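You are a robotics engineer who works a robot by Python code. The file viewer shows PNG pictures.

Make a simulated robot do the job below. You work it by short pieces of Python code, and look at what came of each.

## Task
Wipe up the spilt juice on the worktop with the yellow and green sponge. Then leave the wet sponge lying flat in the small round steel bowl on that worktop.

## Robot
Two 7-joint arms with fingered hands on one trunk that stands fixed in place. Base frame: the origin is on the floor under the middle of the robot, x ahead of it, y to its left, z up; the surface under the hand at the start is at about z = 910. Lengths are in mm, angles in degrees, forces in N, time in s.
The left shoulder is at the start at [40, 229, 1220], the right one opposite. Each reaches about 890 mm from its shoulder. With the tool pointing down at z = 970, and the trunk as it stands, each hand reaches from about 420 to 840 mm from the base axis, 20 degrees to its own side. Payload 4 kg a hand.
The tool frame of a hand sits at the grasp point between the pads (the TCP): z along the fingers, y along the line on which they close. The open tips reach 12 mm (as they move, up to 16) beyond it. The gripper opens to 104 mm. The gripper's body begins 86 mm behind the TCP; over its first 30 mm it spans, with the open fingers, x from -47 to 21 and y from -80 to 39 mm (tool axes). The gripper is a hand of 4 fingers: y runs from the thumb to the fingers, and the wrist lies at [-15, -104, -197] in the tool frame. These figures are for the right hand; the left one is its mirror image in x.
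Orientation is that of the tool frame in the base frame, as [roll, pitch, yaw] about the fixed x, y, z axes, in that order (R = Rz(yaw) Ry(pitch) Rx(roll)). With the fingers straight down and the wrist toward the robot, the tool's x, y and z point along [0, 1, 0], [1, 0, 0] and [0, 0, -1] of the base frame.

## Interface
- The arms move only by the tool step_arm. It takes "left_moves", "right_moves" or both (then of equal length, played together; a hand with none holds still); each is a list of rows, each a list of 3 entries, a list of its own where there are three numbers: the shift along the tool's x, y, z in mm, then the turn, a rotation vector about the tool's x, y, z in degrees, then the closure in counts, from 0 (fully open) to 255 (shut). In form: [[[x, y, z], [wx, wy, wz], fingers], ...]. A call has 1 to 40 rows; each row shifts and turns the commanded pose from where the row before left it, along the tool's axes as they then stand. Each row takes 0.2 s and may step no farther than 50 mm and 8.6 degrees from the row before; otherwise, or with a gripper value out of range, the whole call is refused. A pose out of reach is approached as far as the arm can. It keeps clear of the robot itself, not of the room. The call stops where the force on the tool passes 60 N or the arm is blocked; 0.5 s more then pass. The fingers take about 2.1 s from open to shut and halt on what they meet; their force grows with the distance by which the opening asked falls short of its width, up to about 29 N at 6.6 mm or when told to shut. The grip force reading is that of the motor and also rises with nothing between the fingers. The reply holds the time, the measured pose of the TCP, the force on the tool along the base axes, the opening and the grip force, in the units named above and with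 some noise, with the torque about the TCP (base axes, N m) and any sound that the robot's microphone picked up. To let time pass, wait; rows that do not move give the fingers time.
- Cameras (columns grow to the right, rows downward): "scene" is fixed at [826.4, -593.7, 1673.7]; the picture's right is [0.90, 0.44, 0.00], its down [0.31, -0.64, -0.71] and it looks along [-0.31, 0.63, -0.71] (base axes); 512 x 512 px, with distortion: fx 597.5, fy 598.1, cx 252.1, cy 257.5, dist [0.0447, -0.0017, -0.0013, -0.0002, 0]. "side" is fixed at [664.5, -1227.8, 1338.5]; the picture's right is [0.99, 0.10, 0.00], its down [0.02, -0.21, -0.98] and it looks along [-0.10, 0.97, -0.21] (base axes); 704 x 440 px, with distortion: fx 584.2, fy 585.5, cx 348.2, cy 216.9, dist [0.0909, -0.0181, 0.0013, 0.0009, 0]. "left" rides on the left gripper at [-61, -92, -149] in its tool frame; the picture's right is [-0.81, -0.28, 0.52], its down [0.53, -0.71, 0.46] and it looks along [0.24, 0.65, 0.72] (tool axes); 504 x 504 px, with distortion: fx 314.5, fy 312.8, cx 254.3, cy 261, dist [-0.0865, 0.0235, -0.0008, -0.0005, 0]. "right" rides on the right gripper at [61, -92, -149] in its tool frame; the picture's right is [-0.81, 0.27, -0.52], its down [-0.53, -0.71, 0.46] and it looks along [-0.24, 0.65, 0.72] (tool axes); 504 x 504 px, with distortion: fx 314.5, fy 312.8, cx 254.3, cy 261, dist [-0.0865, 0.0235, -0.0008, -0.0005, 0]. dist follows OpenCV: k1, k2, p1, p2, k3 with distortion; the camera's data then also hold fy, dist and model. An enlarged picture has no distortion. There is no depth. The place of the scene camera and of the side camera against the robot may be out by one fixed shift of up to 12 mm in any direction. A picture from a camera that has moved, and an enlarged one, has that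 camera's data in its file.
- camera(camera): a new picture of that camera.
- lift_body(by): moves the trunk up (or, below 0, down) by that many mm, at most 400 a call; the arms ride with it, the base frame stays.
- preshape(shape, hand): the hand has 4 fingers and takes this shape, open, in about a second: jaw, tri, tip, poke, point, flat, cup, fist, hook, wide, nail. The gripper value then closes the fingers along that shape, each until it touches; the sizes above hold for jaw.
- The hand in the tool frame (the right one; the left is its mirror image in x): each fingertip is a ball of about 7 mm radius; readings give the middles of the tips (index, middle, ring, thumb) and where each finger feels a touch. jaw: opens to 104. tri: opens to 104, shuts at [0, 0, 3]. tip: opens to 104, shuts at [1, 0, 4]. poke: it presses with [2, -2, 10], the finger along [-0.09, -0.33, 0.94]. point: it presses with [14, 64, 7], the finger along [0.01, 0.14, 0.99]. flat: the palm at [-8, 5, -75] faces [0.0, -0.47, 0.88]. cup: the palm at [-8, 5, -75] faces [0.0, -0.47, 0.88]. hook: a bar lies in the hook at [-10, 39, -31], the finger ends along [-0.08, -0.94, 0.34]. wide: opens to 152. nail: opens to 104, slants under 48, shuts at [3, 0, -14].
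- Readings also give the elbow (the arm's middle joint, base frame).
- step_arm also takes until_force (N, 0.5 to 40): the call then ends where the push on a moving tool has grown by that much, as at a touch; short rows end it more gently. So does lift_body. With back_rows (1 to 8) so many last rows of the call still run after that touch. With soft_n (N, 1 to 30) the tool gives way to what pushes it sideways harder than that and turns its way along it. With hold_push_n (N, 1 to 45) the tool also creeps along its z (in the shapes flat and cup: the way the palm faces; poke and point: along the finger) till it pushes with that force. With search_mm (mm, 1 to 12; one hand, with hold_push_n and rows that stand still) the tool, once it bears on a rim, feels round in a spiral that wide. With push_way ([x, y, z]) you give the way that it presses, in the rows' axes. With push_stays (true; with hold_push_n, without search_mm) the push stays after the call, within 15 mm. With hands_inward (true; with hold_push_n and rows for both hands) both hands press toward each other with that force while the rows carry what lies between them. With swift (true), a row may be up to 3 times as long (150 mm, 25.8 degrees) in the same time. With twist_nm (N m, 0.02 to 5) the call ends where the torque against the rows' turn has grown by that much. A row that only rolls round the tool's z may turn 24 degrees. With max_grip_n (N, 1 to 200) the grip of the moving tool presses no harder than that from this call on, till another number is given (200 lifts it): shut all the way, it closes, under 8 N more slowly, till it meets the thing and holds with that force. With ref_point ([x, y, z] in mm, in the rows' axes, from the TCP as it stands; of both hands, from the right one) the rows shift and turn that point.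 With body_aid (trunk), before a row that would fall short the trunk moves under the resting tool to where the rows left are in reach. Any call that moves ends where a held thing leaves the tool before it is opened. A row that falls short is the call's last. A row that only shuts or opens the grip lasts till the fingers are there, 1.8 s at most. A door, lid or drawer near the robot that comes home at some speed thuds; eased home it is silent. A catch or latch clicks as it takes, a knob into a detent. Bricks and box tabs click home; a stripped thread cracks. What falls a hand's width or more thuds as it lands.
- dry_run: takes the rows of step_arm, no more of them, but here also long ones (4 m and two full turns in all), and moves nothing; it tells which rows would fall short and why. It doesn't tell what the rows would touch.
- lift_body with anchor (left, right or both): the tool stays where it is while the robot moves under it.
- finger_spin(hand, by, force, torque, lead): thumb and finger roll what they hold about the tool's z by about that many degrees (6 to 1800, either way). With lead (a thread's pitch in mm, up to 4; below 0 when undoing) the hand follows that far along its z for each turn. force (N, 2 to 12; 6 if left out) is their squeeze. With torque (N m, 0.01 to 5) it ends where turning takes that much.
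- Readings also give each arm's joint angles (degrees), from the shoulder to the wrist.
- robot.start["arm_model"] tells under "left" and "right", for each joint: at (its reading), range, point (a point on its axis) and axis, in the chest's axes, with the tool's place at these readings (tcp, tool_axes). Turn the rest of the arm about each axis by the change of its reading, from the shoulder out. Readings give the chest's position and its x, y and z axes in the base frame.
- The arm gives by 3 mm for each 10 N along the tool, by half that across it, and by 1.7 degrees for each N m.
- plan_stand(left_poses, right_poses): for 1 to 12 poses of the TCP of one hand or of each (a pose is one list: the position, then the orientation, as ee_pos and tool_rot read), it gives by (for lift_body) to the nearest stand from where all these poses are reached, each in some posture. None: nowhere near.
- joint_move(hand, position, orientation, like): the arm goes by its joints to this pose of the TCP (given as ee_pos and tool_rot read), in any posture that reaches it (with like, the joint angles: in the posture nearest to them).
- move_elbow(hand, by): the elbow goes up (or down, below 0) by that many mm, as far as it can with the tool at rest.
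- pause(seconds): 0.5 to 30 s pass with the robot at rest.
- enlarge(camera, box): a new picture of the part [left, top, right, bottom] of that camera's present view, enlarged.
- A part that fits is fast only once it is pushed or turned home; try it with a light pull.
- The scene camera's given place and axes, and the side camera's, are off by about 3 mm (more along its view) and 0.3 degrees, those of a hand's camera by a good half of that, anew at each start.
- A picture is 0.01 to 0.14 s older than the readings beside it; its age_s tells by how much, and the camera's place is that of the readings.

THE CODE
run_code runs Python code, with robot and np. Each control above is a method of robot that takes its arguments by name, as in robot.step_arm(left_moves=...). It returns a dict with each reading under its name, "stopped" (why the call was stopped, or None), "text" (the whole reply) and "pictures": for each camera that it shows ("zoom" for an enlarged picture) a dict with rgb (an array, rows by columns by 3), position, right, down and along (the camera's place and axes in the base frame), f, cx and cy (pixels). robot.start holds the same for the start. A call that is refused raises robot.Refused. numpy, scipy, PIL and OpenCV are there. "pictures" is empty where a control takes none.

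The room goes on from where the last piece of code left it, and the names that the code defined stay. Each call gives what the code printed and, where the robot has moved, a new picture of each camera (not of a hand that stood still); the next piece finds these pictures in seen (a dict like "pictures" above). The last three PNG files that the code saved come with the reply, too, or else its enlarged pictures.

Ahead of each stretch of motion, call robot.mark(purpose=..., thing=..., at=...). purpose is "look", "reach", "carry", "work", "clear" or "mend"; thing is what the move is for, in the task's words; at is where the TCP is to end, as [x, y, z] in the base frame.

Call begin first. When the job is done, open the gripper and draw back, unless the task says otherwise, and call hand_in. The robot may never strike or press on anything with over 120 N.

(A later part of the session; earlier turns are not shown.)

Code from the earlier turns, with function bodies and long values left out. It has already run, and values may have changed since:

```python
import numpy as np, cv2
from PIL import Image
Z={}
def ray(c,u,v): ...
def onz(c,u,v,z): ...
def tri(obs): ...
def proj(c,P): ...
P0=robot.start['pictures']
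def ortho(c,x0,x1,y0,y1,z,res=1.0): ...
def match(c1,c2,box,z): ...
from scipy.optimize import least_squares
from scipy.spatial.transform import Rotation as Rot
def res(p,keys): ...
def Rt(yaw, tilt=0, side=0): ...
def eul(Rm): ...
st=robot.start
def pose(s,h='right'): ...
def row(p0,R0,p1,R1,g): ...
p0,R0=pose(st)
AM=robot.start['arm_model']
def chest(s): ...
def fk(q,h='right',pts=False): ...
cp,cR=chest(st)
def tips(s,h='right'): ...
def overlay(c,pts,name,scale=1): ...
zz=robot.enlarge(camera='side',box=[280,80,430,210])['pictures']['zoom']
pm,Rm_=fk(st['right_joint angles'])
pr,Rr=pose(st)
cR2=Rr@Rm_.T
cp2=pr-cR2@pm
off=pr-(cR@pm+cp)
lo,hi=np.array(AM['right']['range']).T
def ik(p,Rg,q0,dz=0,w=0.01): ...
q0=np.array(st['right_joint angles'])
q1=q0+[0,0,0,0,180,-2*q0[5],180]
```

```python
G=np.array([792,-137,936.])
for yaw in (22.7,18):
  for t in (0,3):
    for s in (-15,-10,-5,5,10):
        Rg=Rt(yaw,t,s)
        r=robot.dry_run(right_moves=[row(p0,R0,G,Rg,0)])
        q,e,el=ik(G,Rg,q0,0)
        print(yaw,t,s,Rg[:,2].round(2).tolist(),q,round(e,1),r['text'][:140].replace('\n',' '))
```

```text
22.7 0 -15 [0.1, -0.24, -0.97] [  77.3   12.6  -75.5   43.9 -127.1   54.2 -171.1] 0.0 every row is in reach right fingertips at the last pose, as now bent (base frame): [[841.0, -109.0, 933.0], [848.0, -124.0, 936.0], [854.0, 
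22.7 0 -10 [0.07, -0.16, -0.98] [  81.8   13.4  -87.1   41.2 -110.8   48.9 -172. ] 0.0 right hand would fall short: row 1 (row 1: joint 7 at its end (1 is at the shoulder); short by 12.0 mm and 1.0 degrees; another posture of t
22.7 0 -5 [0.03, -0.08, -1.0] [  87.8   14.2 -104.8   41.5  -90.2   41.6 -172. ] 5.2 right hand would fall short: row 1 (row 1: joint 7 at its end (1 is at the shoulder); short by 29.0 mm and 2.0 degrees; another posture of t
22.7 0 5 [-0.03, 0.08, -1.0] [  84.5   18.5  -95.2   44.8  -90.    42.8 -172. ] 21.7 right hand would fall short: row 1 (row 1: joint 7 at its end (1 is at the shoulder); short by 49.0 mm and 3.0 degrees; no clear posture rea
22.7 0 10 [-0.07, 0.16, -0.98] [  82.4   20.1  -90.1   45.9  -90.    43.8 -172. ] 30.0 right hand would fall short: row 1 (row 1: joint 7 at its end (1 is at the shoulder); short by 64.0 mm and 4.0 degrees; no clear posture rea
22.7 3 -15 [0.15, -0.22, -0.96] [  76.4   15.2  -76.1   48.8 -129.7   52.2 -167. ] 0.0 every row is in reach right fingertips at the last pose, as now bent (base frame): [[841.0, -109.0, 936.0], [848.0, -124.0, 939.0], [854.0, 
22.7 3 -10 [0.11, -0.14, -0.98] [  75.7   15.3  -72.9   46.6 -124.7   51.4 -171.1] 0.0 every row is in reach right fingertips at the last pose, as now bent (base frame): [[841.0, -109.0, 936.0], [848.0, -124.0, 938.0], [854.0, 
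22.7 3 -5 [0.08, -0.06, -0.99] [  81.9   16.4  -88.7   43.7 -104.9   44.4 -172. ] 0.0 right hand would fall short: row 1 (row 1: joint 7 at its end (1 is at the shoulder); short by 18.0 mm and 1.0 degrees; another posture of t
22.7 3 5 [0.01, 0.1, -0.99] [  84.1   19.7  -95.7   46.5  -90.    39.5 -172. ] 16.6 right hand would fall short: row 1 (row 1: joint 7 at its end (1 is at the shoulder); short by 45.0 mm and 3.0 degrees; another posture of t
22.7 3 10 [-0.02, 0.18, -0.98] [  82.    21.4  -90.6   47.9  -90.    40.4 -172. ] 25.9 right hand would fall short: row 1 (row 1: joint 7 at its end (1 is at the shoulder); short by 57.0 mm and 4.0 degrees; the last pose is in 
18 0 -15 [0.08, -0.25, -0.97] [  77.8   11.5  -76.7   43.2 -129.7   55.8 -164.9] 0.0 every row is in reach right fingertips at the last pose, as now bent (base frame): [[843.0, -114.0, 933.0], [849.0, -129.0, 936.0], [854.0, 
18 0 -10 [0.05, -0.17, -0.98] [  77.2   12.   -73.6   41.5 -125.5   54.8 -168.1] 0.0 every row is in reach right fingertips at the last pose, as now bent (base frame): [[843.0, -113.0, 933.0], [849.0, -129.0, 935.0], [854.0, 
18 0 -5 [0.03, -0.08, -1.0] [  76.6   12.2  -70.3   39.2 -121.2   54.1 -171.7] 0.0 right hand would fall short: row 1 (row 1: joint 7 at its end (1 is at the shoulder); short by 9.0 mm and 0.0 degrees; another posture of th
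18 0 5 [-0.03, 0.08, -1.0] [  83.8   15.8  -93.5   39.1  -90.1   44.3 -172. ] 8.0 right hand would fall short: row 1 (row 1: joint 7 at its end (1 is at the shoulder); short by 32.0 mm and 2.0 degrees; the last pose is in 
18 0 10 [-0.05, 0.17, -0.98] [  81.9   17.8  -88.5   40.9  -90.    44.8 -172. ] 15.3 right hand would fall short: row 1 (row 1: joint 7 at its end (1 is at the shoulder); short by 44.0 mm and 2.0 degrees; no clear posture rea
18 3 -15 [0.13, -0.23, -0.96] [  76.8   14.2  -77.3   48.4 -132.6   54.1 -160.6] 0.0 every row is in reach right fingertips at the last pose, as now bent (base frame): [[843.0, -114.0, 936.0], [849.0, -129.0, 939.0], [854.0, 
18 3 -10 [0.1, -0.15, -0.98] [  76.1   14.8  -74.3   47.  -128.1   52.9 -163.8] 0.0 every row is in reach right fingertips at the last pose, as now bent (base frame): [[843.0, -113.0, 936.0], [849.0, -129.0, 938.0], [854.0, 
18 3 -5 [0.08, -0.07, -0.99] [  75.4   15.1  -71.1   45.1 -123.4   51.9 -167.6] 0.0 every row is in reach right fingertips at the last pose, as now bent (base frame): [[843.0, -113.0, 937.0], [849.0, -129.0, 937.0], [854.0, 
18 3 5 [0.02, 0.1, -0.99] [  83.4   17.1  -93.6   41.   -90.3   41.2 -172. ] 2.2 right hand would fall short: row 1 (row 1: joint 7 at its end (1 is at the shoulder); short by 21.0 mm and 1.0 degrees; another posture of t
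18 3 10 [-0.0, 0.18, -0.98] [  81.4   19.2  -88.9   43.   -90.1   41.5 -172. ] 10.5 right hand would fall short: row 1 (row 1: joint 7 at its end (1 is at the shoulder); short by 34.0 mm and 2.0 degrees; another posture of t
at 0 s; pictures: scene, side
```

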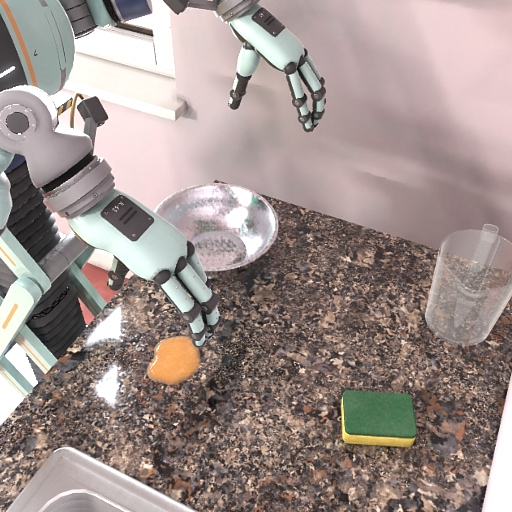

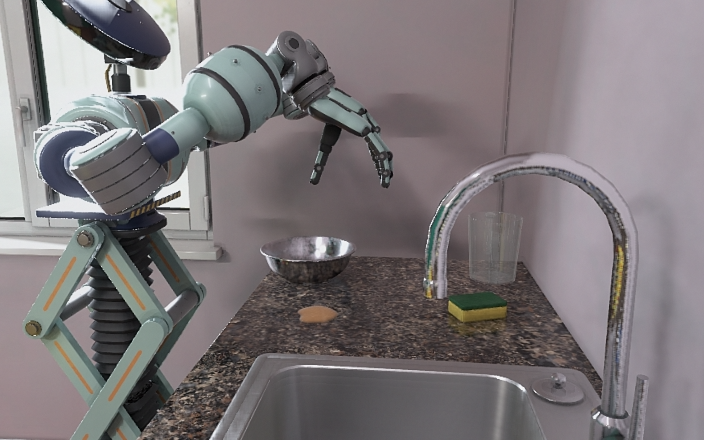

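```python
from scipy.spatial.transform import Slerp
def bez(P,t):
    P=[np.array(p,float) for p in P]
    while len(P)>1: P=[(1-t)*a+t*b for a,b in zip(P[:-1],P[1:])]
    return P[0]
def curve(P,Ra,Rb,n,ease=True,rend=1.0):
    ts=np.linspace(0,1,400);C=np.array([bez(P,t) for t in ts]);s=np.r_[0,np.cumsum(np.linalg.norm(np.diff(C,axis=0),axis=1))];s/=s[-1]
    sl=Slerp([0,1],Rot.from_matrix([Ra,Rb]));out=[]
    for i in range(1,n+1):
        u=i/n
        if ease: u=0.35*u+0.65*(3*u*u-2*u**3)
        out.append((np.array([np.interp(u,s,C[:,k]) for k in range(3)]),sl(min(1,u/rend)).as_matrix()))
    return out
def rows(p,Rm,poses,g):
    out=[]
    for i,(a,b) in enumerate(poses):
        out.append(row(p,Rm,a,b,int(g[i]) if hasattr(g,'__len__') else g));p,Rm=a,b
    return out
Rg=Rt(21,2,-11)
G=np.array([792,-137,934.]);PRE=np.array([790,-138,990.])
path=curve([p0,[720,-180,1130],[785,-141,1070],PRE],R0,Rg,12)
rw=rows(p0,R0,path,0)
print([round(np.linalg.norm(r[0])) for r in rw])
d=robot.dry_run(right_moves=rw+rows(PRE,Rg,curve([PRE,G],Rg,Rg,4),0));print(d['text'])
```

```text
[15, 22, 29, 33, 36, 38, 38, 36, 33, 29, 22, 15]
every row is in reach
right fingertips at the last pose, as now bent (base frame): [[842.0, -111.0, 933.0], [849.0, -126.0, 936.0], [854.0, -141.0, 943.0], [735.0, -158.0, 931.0]]
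at 0 s; pictures: scene, side
```

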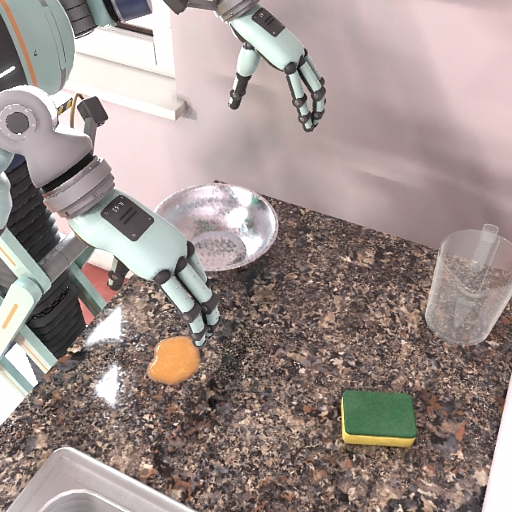

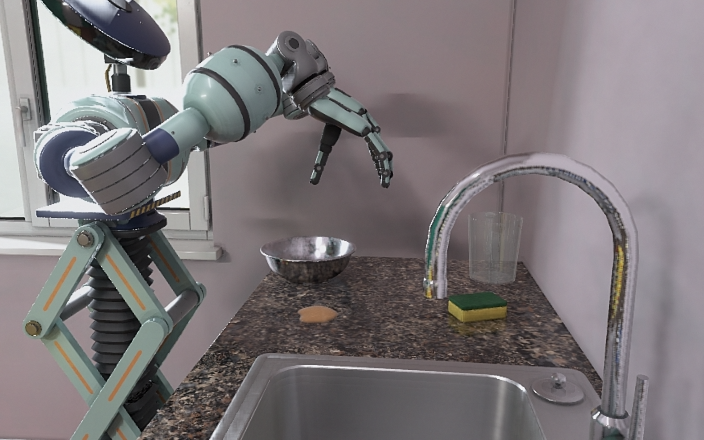

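```python
G=np.array([790,-133,934.]);PRE=np.array([789,-134,988.])
path=curve([p0,[720,-180,1130],[785,-137,1070],PRE],R0,Rg,12)
rw=rows(p0,R0,path,0)
robot.mark(purpose='reach',thing='yellow and green sponge',at=G.tolist())
s=robot.step_arm(right_moves=rw);print(s['text'])
cmd=(PRE.copy(),Rg.copy())
```

```text
t: 3.5
left_ee_pos: [524.1, 87.4, 1207.5]
left_tool_rot: [-179.9, -0.1, 90.1]
left_contact_force: [-0.5, -0.7, -0.9]
left_wrist_torque: [0.01, 0.0, 0.0]
left_grip_width: 103.8
left_grasp_force: 0.0
left_shape: jaw
left_fingertips: [[-6.4, 58.7, 2.9], [11.0, 59.4, 4.8], [27.9, 59.8, 0.4], [0.3, -60.0, 3.0]]
left_joint angles: [106.9, 33.6, -76.5, 110.5, 74.2, -97.6, 73.9]
left_elbow: [327.9, 395.4, 1317.2]
right_ee_pos: [785.9, -134.2, 988.6]
right_tool_rot: [178.0, 11.1, 110.5]
right_contact_force: [-0.1, -0.4, -0.5]
right_wrist_torque: [0.04, 0.01, 0.0]
right_grip_width: 103.8
right_grasp_force: 0.1
right_shape: jaw
right_fingertips: [[5.2, 58.5, 3.2], [-11.4, 58.7, 3.9], [-28.8, 59.2, -0.1], [0.6, -59.1, 1.4]]
right_joint angles: [80.5, 16.0, -73.3, 50.4, -125.4, 58.0, -167.3]
right_elbow: [377.9, -296.4, 1172.2]
right joints allow a turn about the tool's z of: [60.0, 0.0]
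trunk travel left (down, up): [-425.0, 82.0]
chest position: [16.8, -0.5, 1219.1]
chest axes: [[0.9999, 0.0002, -0.0137], [-0.0002, 1.0, 0.0001], [0.0137, -0.0001, 0.9999]]
at 4 s; pictures: scene, right, side
```

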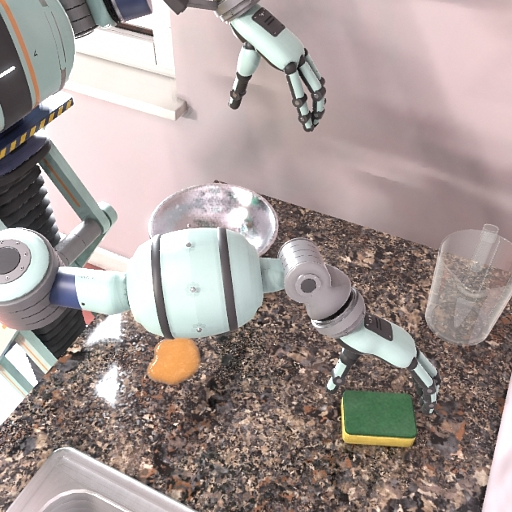

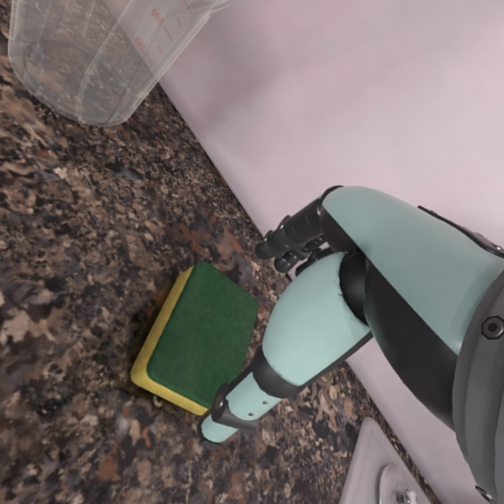

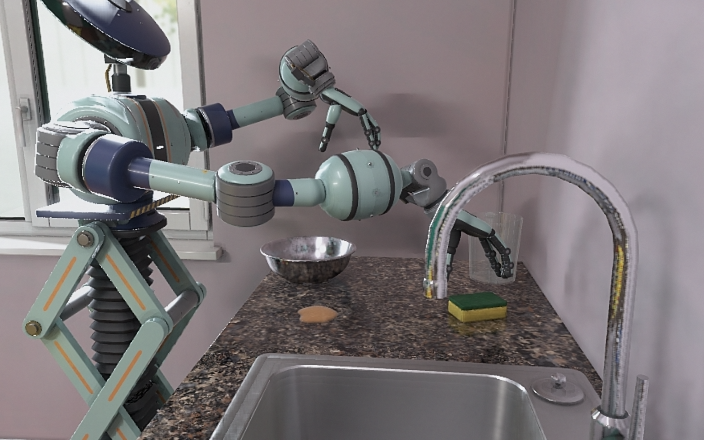

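```python
P1=dict(seen)
Z['r2']=robot.enlarge(camera='right',box=[100,240,300,450])['pictures']['zoom']
Z['s2']=robot.enlarge(camera='scene',box=[320,340,450,470])['pictures']['zoom']
Z['d2']=robot.enlarge(camera='side',box=[420,240,540,335])['pictures']['zoom']
print(tips(s))
for k in ('r2','s2','d2'): print(k,proj(Z[k],tips(s)))
for z in (910,913,916,919,922):
    print(z,match(P1['right'],P0['right'],(740,820,-60,0),z),match(P1['right'],P0['left'],(740,820,-60,0),z),match(P1['right'],P0['scene'],(740,820,-60,0),z))
```

```text
[[ 839.1 -109.1  986.5]
 [ 845.  -124.4  989. ]
 [ 851.1 -139.6  996.3]
 [ 730.6 -154.9  985.1]]
r2 [[412.2  21.2]
 [453.6  50.6]
 [504.9  73.2]
 [288.7 433.5]]
s2 [[407.8 217.5]
 [415.1 256.7]
 [426.1 289.3]
 [ 53.4 202.1]]
d2 [[435.1 176.8]
 [455.4 182.8]
 [477.2 177.6]
 [178.6 206. ]]
910 (0.98, -2, 2) (0.94, 8, -1) (0.96, -3, 6)
913 (0.97, -3, 1) (0.94, 7, 0) (0.94, -1, 5)
916 (0.97, -3, 1) (0.91, 6, 1) (0.9, 1, 3)
919 (0.94, -4, 1) (0.88, 6, 2) (0.85, 3, 2)
922 (0.94, -4, 0) (0.85, 5, 4) (0.8, 5, 1)
at 4 s; pictures: 056_zoom.png, 057_zoom.png, 058_zoom.png
```

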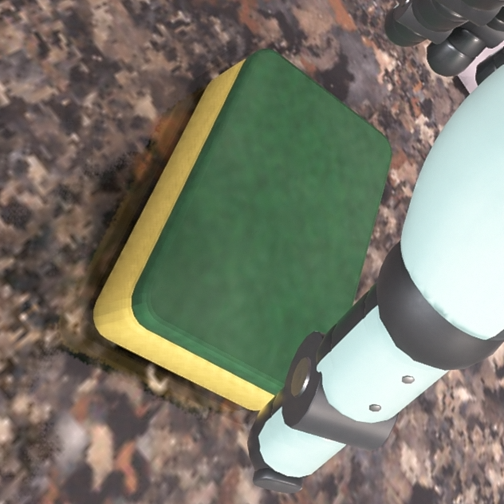

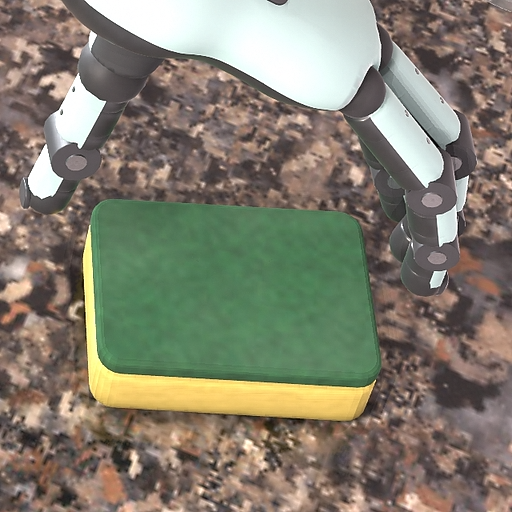

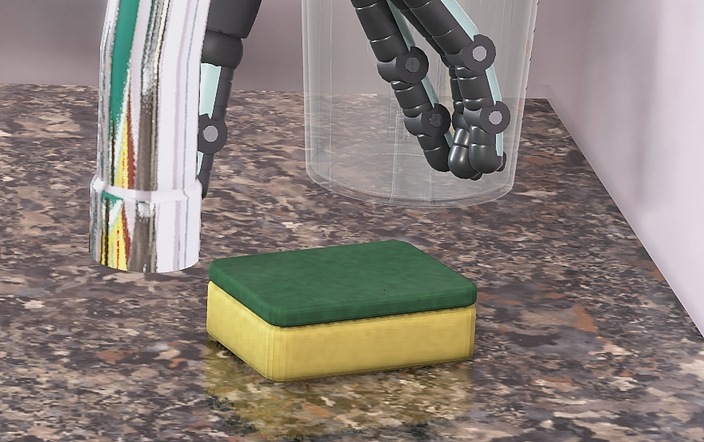

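```python
S2={'A':(100,372),'B':(383,381),'C':(358,212),'D':(92,198)}
D2={'A':(272,315),'B':(484,283),'C':(400,238),'D':(203,260)}
R2={'D':(130,312),'C':(258,42),'B':(395,142)}
cs=[]
for k in 'ABCD':
    p,e=tri([(Z['s2'],S2[k][0]+4.5,S2[k][1]+12),(Z['d2'],D2[k][0]-7,D2[k][1]+18)]);cs.append(p)
    print(k,p,np.array(e), onz(Z['s2'],S2[k][0]+4.5,S2[k][1]+12,947), onz(Z['r2'],R2[k][0]+4,R2[k][1]-4,947) if k in R2 else '', tri([(Z['s2'],S2[k][0]+4.5,S2[k][1]+12),(Z['d2'],D2[k][0]-7,D2[k][1]+18),(Z['r2'],R2[k][0]+4,R2[k][1]-4)]) if k in R2 else '')
print(np.mean(cs,0))
# bottom edge
print(tri([(Z['s2'],92+4.5,404+12),(Z['d2'],272-7,383+18)]))
```

```text
A [ 764.8 -187.3  944.1] [0.6 0.6] [ 765.6 -189.   947. ]  
B [ 851.6 -151.   947.7] [0.3 0.3] [ 851.3 -150.5  947. ] [ 846.5 -144.3  947. ] (array([ 851.7, -146.6,  943.9]), [np.float64(1.7057265814250475), np.float64(2.287093393384782), np.float64(1.5849532083306495)])
C [826.3 -88.9 944.1] [0.1 0.1] [826.2 -90.9 947. ] [820.6 -87.7 947. ] (array([826. , -87.7, 942.7]), [np.float64(0.2780253255985112), np.float64(1.0843675238686115), np.float64(1.1127545350394834)])
D [ 740.3 -125.2  944.1] [0.5 0.5] [ 740.2 -126.9  947. ] [ 737.9 -122.7  947. ] (array([ 740.1, -123.9,  943.1]), [np.float64(0.5745866461172459), np.float64(0.8695585661951258), np.float64(0.5055658567956718)])
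[ 795.7 -138.1  945. ]
(array([ 765.1, -183.5,  914.2]), [np.float64(0.6140171282792729), np.float64(0.6140171282792112)])
at 4 s; pictures: none, as the robot has not moved
```

```python
def go(poses,g,dry=False,**kw):
    global cmd,s
    rw=rows(cmd[0],cmd[1],poses,g)
    if dry:
        d=robot.dry_run(right_moves=rw);print(d['text']);return d
    s=robot.step_arm(right_moves=rw,**kw)
    cmd=(np.array(poses[-1][0],float),poses[-1][1])
    print('stopped',s['stopped']);print('\n'.join(l for l in s['text'].split('\n') if not l.startswith(('left_','chest','trunk'))))
    return s
G=PRE+[7.0,1.0,-55.0]
path=curve([PRE,PRE+[7,1,-12],G+[0,0,25],G],Rg,Rg,5)
d=go(path,0,dry=True)
if 'every row' in d['text']:
    robot.mark(purpose='reach',thing='yellow and green sponge',at=[793.5,-133,933])
    go(path,0,until_force=5)
    Z['s3']=robot.enlarge(camera='scene',box=[320,350,450,480])['pictures']['zoom']
    Z['d3']=robot.enlarge(camera='side',box=[420,250,540,345])['pictures']['zoom']
    print(tips(s))
```

```text
every row is in reach
right fingertips at the last pose, as now bent (base frame): [[846.0, -107.0, 932.0], [853.0, -122.0, 935.0], [858.0, -137.0, 942.0], [739.0, -154.0, 930.0]]
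stopped None
t: 6.3
right_ee_pos: [793.3, -132.8, 933.2]
right_tool_rot: [178.0, 11.0, 110.6]
right_contact_force: [-0.5, 1.0, 0.5]
right_wrist_torque: [-0.02, -0.03, 0.0]
right_grip_width: 103.9
right_grasp_force: 0.1
right_shape: jaw
right_fingertips: [[6.0, 59.1, 2.8], [-11.4, 58.7, 3.9], [-28.8, 59.2, -0.1], [0.6, -59.1, 1.4]]
right_joint angles: [84.0, 13.6, -94.3, 43.1, -110.6, 44.9, -165.0]
right_elbow: [379.8, -280.4, 1179.4]
right joints allow a turn about the tool's z of: [50.0, 0.0]
[[ 846.7 -106.6  931.3]
 [ 852.4 -122.9  933.6]
 [ 858.5 -138.1  940.8]
 [ 738.1 -153.6  929.7]]
at 6 s; pictures: scene, right, side, 061_zoom.png, 062_zoom.png
```

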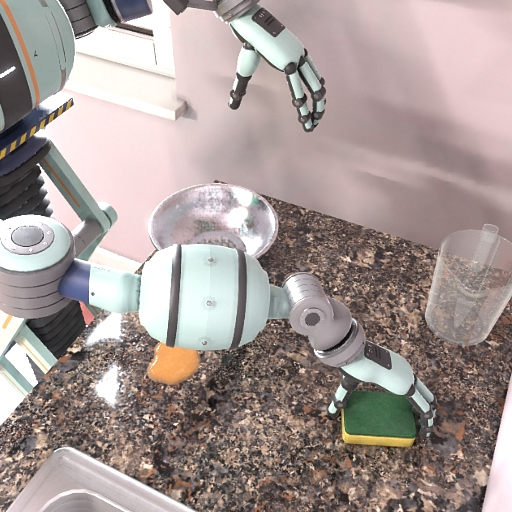

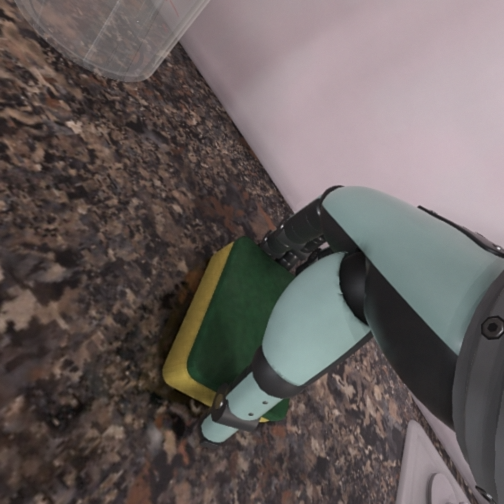

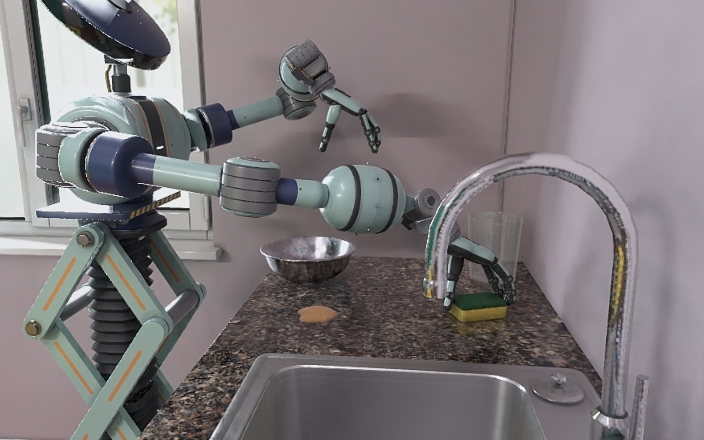

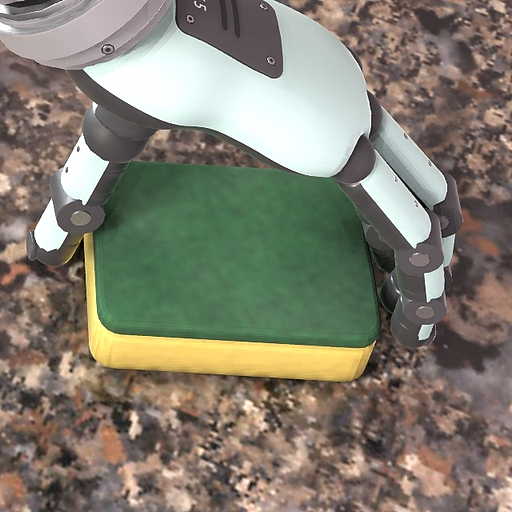

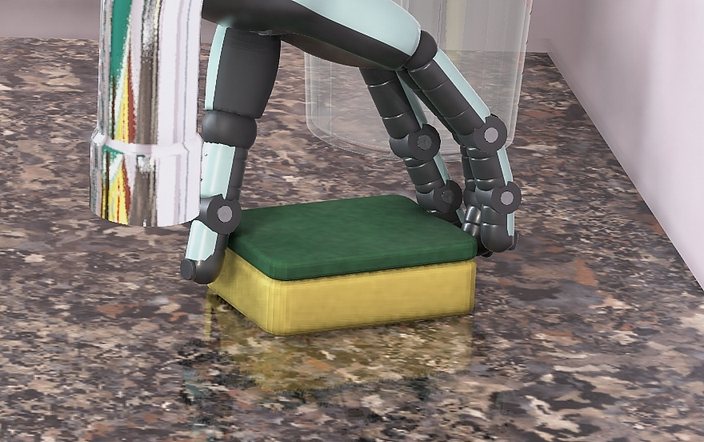

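```python
go([cmd],255,max_grip_n=12)
Z['s3']=robot.enlarge(camera='scene',box=[320,350,450,480])['pictures']['zoom']
Z['d3']=robot.enlarge(camera='side',box=[420,250,540,345])['pictures']['zoom']
print(tips(s))
```

```text
stopped None
t: 7.2
right_ee_pos: [794.0, -133.7, 934.0]
right_tool_rot: [178.0, 11.0, 110.6]
right_contact_force: [0.8, 0.1, -0.4]
right_mean force: [0.08, -0.19, -0.05]
right_wrist_torque: [-0.02, -0.05, 0.01]
right_grip_width: 80.8
right_grasp_force: 0.1
right_shape: jaw
right_fingertips: [[5.2, 47.5, 4.0], [-11.4, 49.2, 3.9], [-27.4, 48.9, -0.2], [-0.8, -51.5, 1.5]]
right_joint angles: [84.0, 13.6, -94.3, 43.2, -110.7, 45.0, -164.9]
right_elbow: [378.9, -280.6, 1179.8]
right joints allow a turn about the tool's z of: [50.0, 0.0]
[[ 836.9 -112.6  930.7]
 [ 844.2 -127.2  934. ]
 [ 849.1 -141.3  941.1]
 [ 746.4 -153.1  930.9]]
at 8 s; pictures: scene, right, side, 065_zoom.png, 066_zoom.png
```

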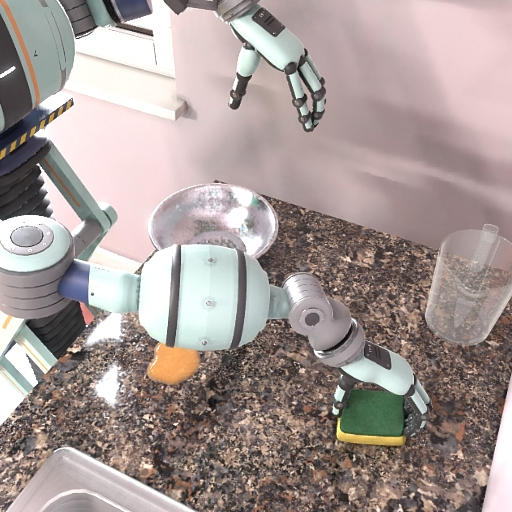

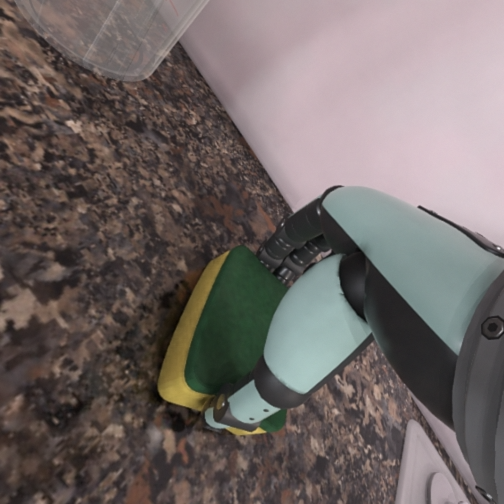

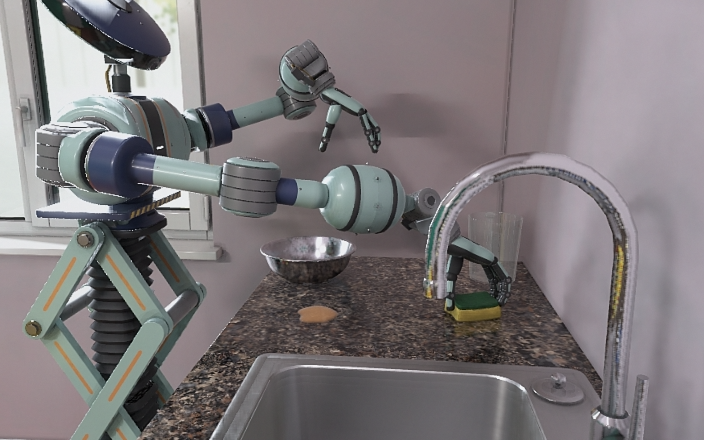

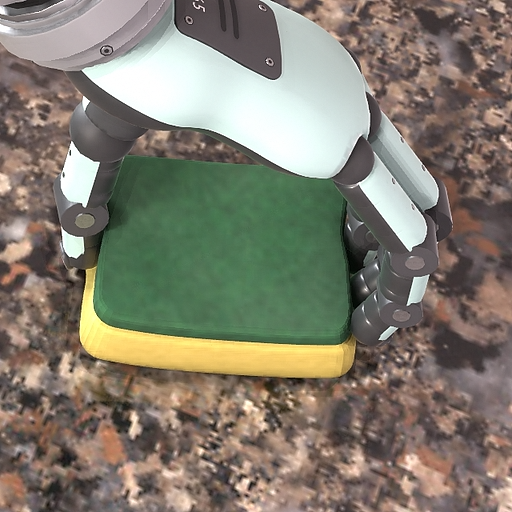

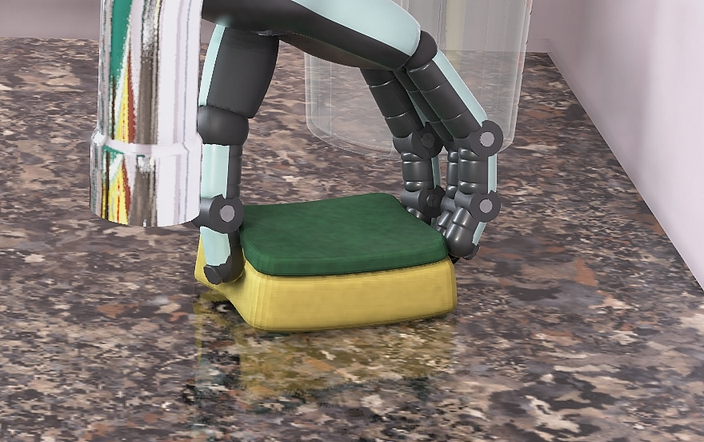

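```python
s=robot.pause(seconds=0.5);print(s['text'])
Z['d3']=robot.enlarge(camera='side',box=[420,250,540,345])['pictures']['zoom']
```

```text
t: 11.3
left_ee_pos: [523.6, 87.0, 1207.7]
left_tool_rot: [-179.9, -0.1, 90.1]
left_contact_force: [-0.3, -0.2, 0.0]
left_mean force: [0.36, -0.24, -0.35]
left_wrist_torque: [-0.03, -0.02, -0.01]
left_grip_width: 103.8
left_grasp_force: 0.1
left_shape: jaw
left_fingertips: [[-6.4, 58.7, 2.9], [11.0, 59.4, 4.8], [27.9, 59.8, 0.4], [0.3, -60.0, 3.0]]
left_joint angles: [106.9, 33.5, -76.5, 110.4, 74.2, -97.6, 73.9]
left_elbow: [329.3, 391.8, 1315.2]
right_ee_pos: [793.1, -133.7, 936.5]
right_tool_rot: [178.1, 11.1, 110.6]
right_contact_force: [0.1, -0.4, 3.8]
right_mean force: [0.17, -0.46, 3.31]
right_wrist_torque: [-0.07, 0.09, 0.0]
right_grip_width: 51.8
right_grasp_force: 11.6
right_shape: jaw
right_fingertips: [[5.6, 13.4, 3.4], [-11.2, 13.2, 4.4], [-27.6, 9.8, 1.4], [0.2, -51.0, 2.2]]
right_joint angles: [84.1, 13.6, -94.3, 43.1, -110.5, 45.3, -165.0]
right_elbow: [380.8, -281.0, 1182.7]
trunk travel left (down, up): [-425.0, 82.0]
chest position: [16.2, -0.0, 1218.3]
chest axes: [[0.9999, -0.0001, -0.0131], [0.0001, 1.0, 0.0], [0.0131, 0.0, 0.9999]]
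at 11 s; pictures: scene, right, side, 069_zoom.png
```

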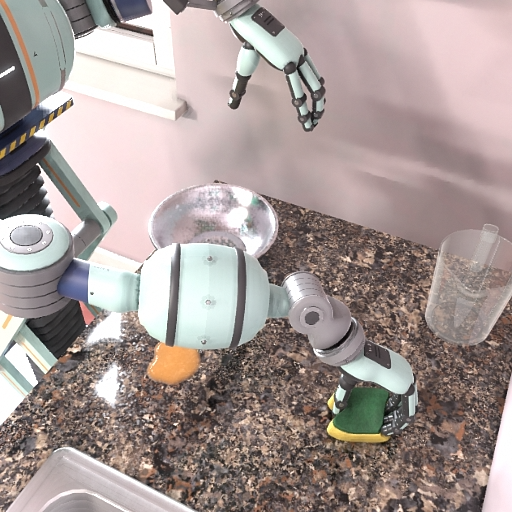

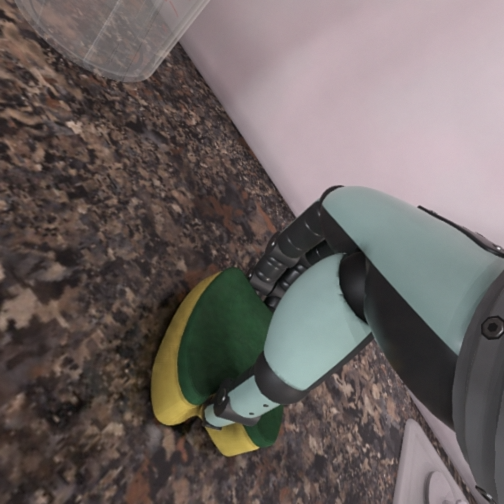

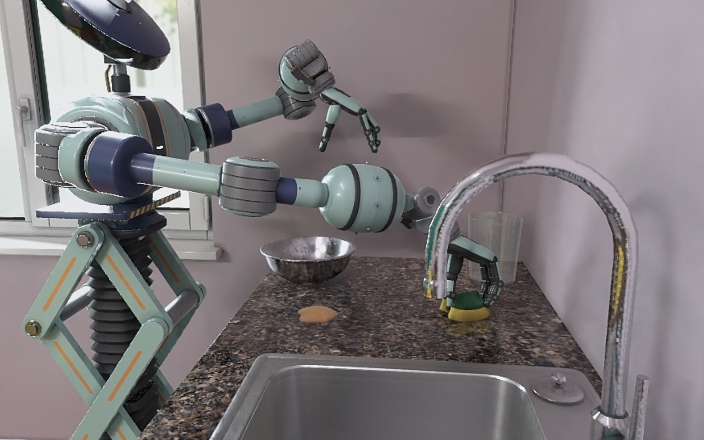

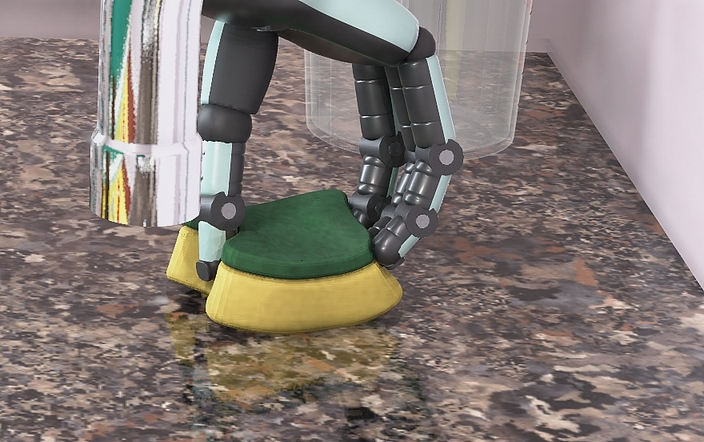

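```python
robot.mark(purpose='mend',thing='yellow and green sponge',at=[793.5,-133,934])
go([cmd,cmd,cmd],80)
Z['s3']=robot.enlarge(camera='scene',box=[320,350,450,480])['pictures']['zoom']
Z['d3']=robot.enlarge(camera='side',box=[420,250,540,345])['pictures']['zoom']
print(tips(s))
```

```text
stopped None
t: 12.8
right_ee_pos: [793.9, -133.6, 934.7]
right_tool_rot: [178.0, 11.0, 110.6]
right_contact_force: [-0.3, 0.3, 0.6]
right_mean force: [-0.54, -0.06, 1.58]
right_wrist_torque: [0.01, -0.01, 0.04]
right_grip_width: 73.4
right_grasp_force: 0.1
right_shape: jaw
right_fingertips: [[5.9, 45.5, 3.1], [-11.0, 45.9, 3.8], [-26.5, 46.1, -0.1], [-0.5, -45.4, 2.7]]
right_joint angles: [84.0, 13.6, -94.3, 43.2, -110.7, 45.0, -164.9]
right_elbow: [382.5, -282.3, 1182.4]
right joints allow a turn about the tool's z of: [50.0, 0.0]
[[ 834.6 -112.4  932.1]
 [ 840.9 -127.9  934.6]
 [ 846.1 -141.4  941.4]
 [ 752.  -150.8  930.6]]
at 13 s; pictures: scene, right, side, 072_zoom.png, 073_zoom.png
```

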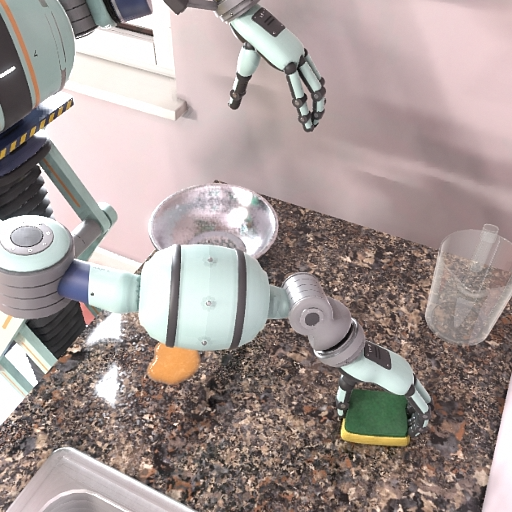

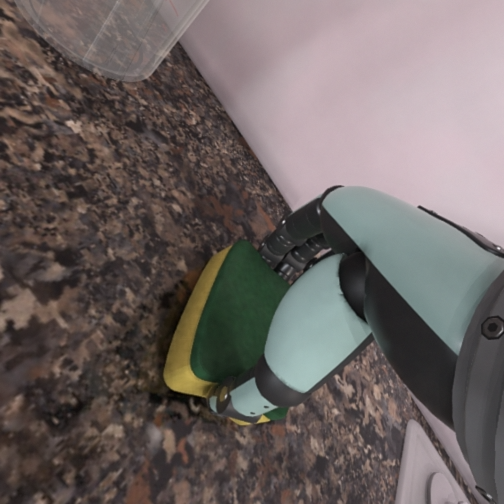

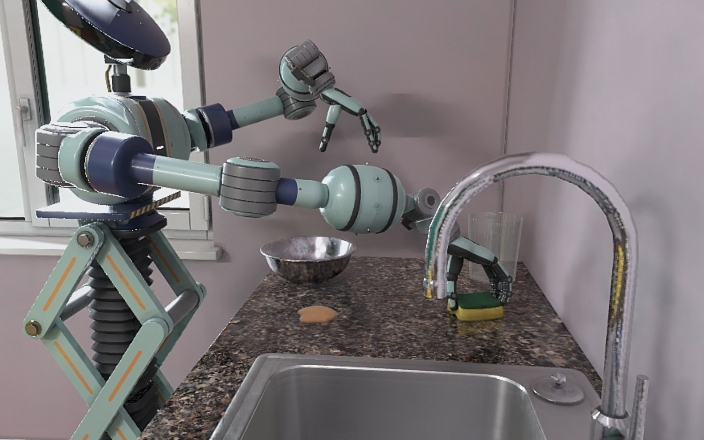

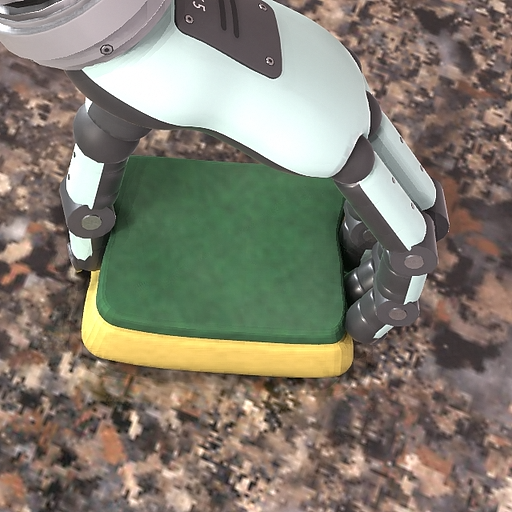

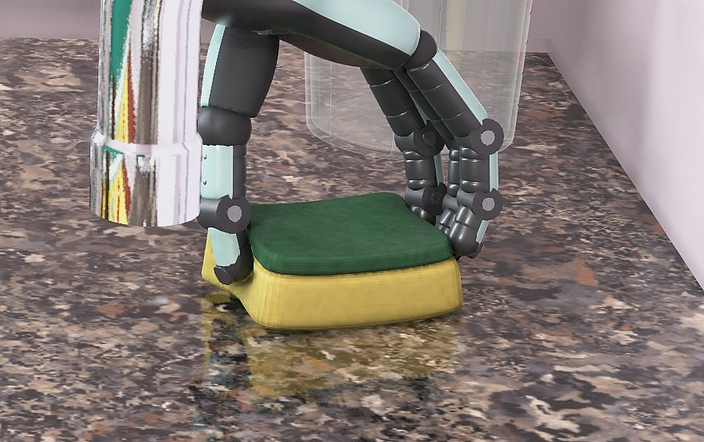

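```python
Rw=Rt(5,2,-11)
# cmd frame is about +2.5 mm in x of the measured one at full stretch
W0=np.array([487,-254,942.])
path=curve([cmd[0],cmd[0]+[-10,0,75],[540,-250,1020],[487,-254,990],W0],Rg,Rw,15)
d=go(path+curve([W0,[487,-254,928]],Rw,Rw,2)+curve([[487,-254,928],[487,-90,928]],Rw,Rw,6),80,dry=True)
if 'every row' in d['text']:
    robot.mark(purpose='carry',thing='yellow and green sponge',at=[487,-254,934])
    go(path,80)
    Z['s4']=robot.enlarge(camera='scene',box=[80,310,240,470])['pictures']['zoom']
    Z['d4']=robot.enlarge(camera='side',box=[250,265,390,360])['pictures']['zoom']
```

```text
every row is in reach
right fingertips at the last pose, as now bent (base frame): [[528.0, -81.0, 925.0], [530.0, -97.0, 928.0], [531.0, -112.0, 935.0], [440.0, -94.0, 924.0]]
stopped None
t: 16.4
right_ee_pos: [484.8, -254.2, 940.0]
right_tool_rot: [177.6, 11.0, 94.7]
right_contact_force: [0.5, -0.2, 0.5]
right_wrist_torque: [-0.04, 0.01, -0.01]
right_grip_width: 70.3
right_grasp_force: 1.2
right_shape: jaw
right_fingertips: [[5.7, 40.9, 3.6], [-10.1, 42.6, 3.7], [-27.6, 37.1, 0.4], [-0.5, -45.4, 2.7]]
right_joint angles: [92.5, 62.4, -108.1, 132.3, -142.6, 73.4, -106.8]
right_elbow: [225.6, -518.7, 1212.7]
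right joints allow a turn about the tool's z of: [300.0, -40.0]
at 16 s; pictures: scene, right, side, 077_zoom.png, 078_zoom.png
```

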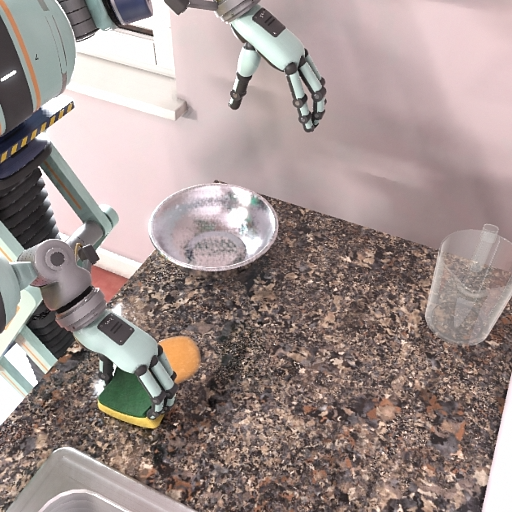

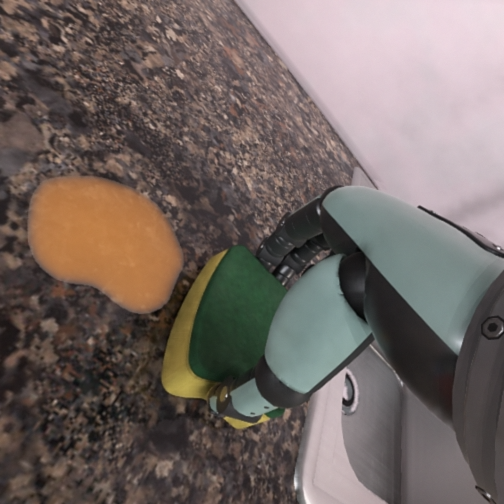

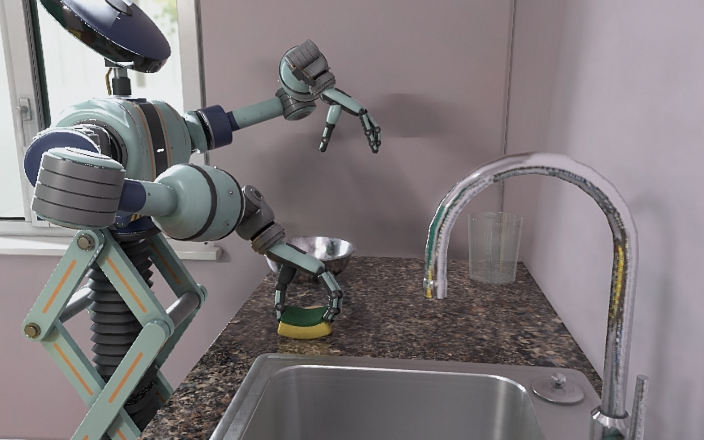

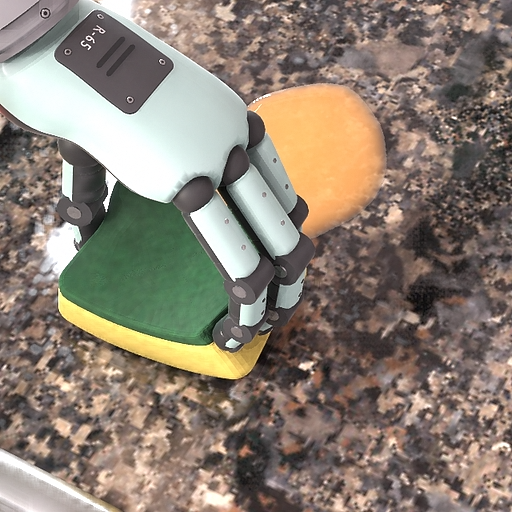

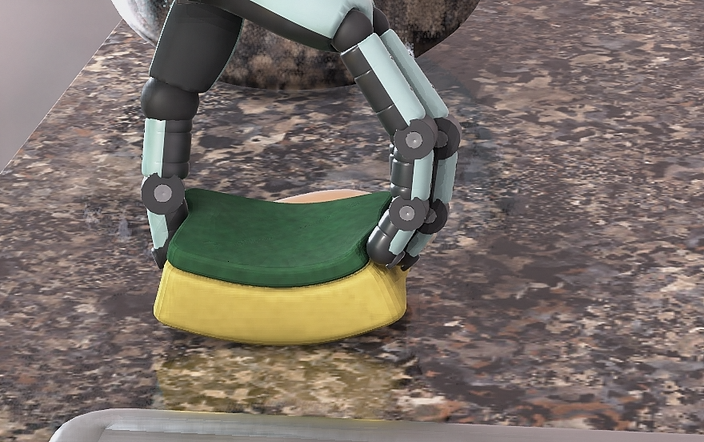

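```python
P2=dict(seen)
for z in (908,911,914,917):
    print(z,match(P2['right'],P0['right'],(550,630,-200,-130),z),match(P2['right'],P0['scene'],(550,630,-200,-130),z))
print(np.array([onz(P2['right'],*q,914) for q in [(28,225),(45,180),(80,175),(130,190),(165,220),(182,262),(170,298),(145,313),(95,287),(50,275)]]))
robot.mark(purpose='work',thing='spilt juice',at=[485,-254,930])
go(curve([cmd[0],cmd[0]+[0,0,-11]],Rw,Rw,4,ease=False)+[(cmd[0]+[0,0,-11],Rw)]*2,80,until_force=4.5)
Z['d4']=robot.enlarge(camera='side',box=[250,265,390,360])['pictures']['zoom']
```

```text
908 (0.97, 1, 2) (0.95, -5, 6)
911 (0.97, 4, 1) (0.92, 0, 4)
914 (0.95, 8, 1) (0.89, 6, 3)
917 (0.94, 11, 1) (0.84, 11, 1)
[[ 456.1 -136.6  914. ]
 [ 481.  -123.4  914. ]
 [ 498.7 -130.8  914. ]
 [ 516.1 -154.   914. ]
 [ 517.9 -181.6  914. ]
 [ 502.  -206.6  914. ]
 [ 476.5 -213.4  914. ]
 [ 459.4 -206.8  914. ]
 [ 453.2 -178.6  914. ]
 [ 443.9 -160.1  914. ]]
stopped None
t: 17.8
right_ee_pos: [484.9, -253.5, 931.6]
right_tool_rot: [177.6, 11.0, 94.8]
right_contact_force: [0.9, -0.2, 3.3]
right_mean force: [0.78, -0.13, 2.9]
right_wrist_torque: [-0.01, -0.04, -0.03]
right_grip_width: 71.0
right_grasp_force: 0.4
right_shape: jaw
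right_fingertips: [[5.8, 42.5, 4.5], [-11.2, 43.1, 3.8], [-26.1, 37.3, 0.8], [-0.5, -45.4, 2.7]]
right_joint angles: [91.2, 62.1, -108.5, 131.7, -144.3, 72.8, -106.0]
right_elbow: [227.8, -521.3, 1208.2]
right joints allow a turn about the tool's z of: [300.0, -40.0]
at 18 s; pictures: scene, right, side, 081_zoom.png
```

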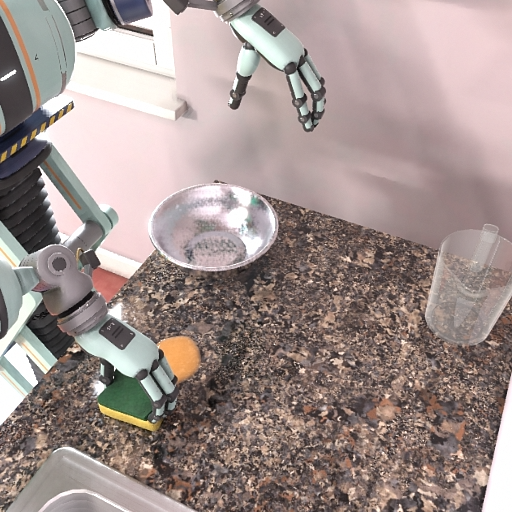

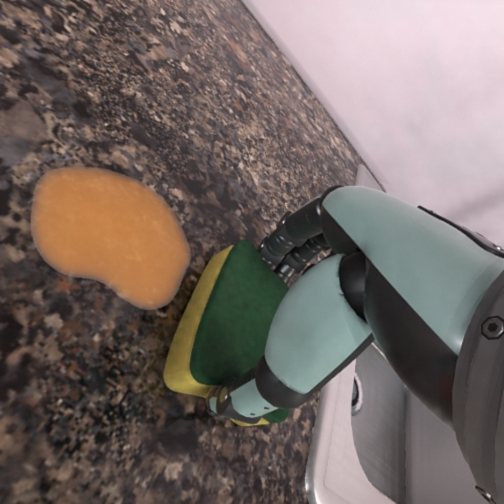

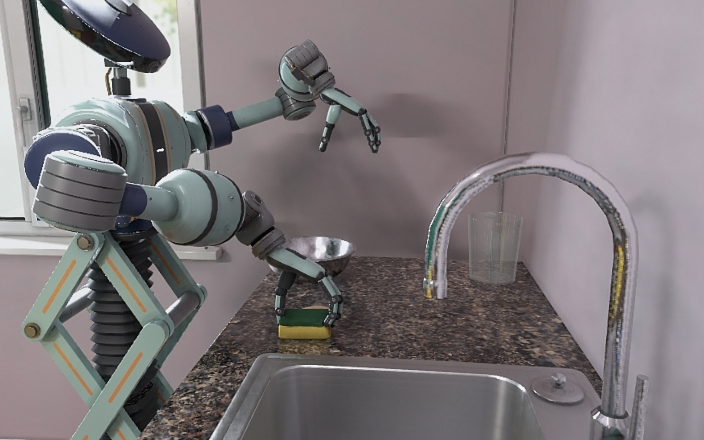

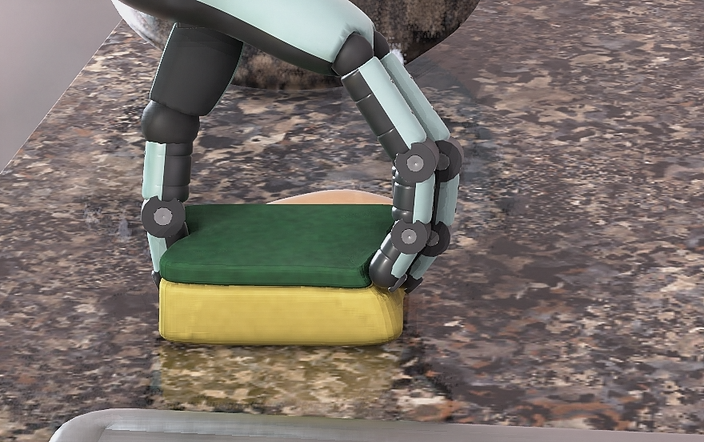

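```python
robot.mark(purpose='work',thing='spilt juice',at=[483,-94,931])
a=cmd[0].copy()
path=curve([a,a+[-2,160,-0.5]],Rw,Rw,24,ease=False)
go(path,80)
Z['s5']=robot.enlarge(camera='scene',box=[90,290,250,450])['pictures']['zoom']
Z['d5']=robot.enlarge(camera='side',box=[250,255,390,350])['pictures']['zoom']
```

```text
stopped None
t: 23.0
right_ee_pos: [481.9, -94.4, 929.2]
right_tool_rot: [177.7, 11.0, 94.7]
right_contact_force: [1.3, -1.1, 2.2]
right_wrist_torque: [-0.02, -0.03, -0.01]
right_grip_width: 71.0
right_grasp_force: 0.5
right_shape: jaw
right_fingertips: [[5.8, 42.5, 4.5], [-11.2, 43.1, 3.8], [-26.1, 37.3, 0.8], [-0.1, -46.2, 3.2]]
right_joint angles: [88.2, 32.8, -104.3, 125.6, -140.5, 89.4, -90.2]
right_elbow: [343.9, -389.1, 1196.7]
right joints allow a turn about the tool's z of: [290.0, -60.0]
at 23 s; pictures: scene, right, side, 084_zoom.png, 085_zoom.png
```

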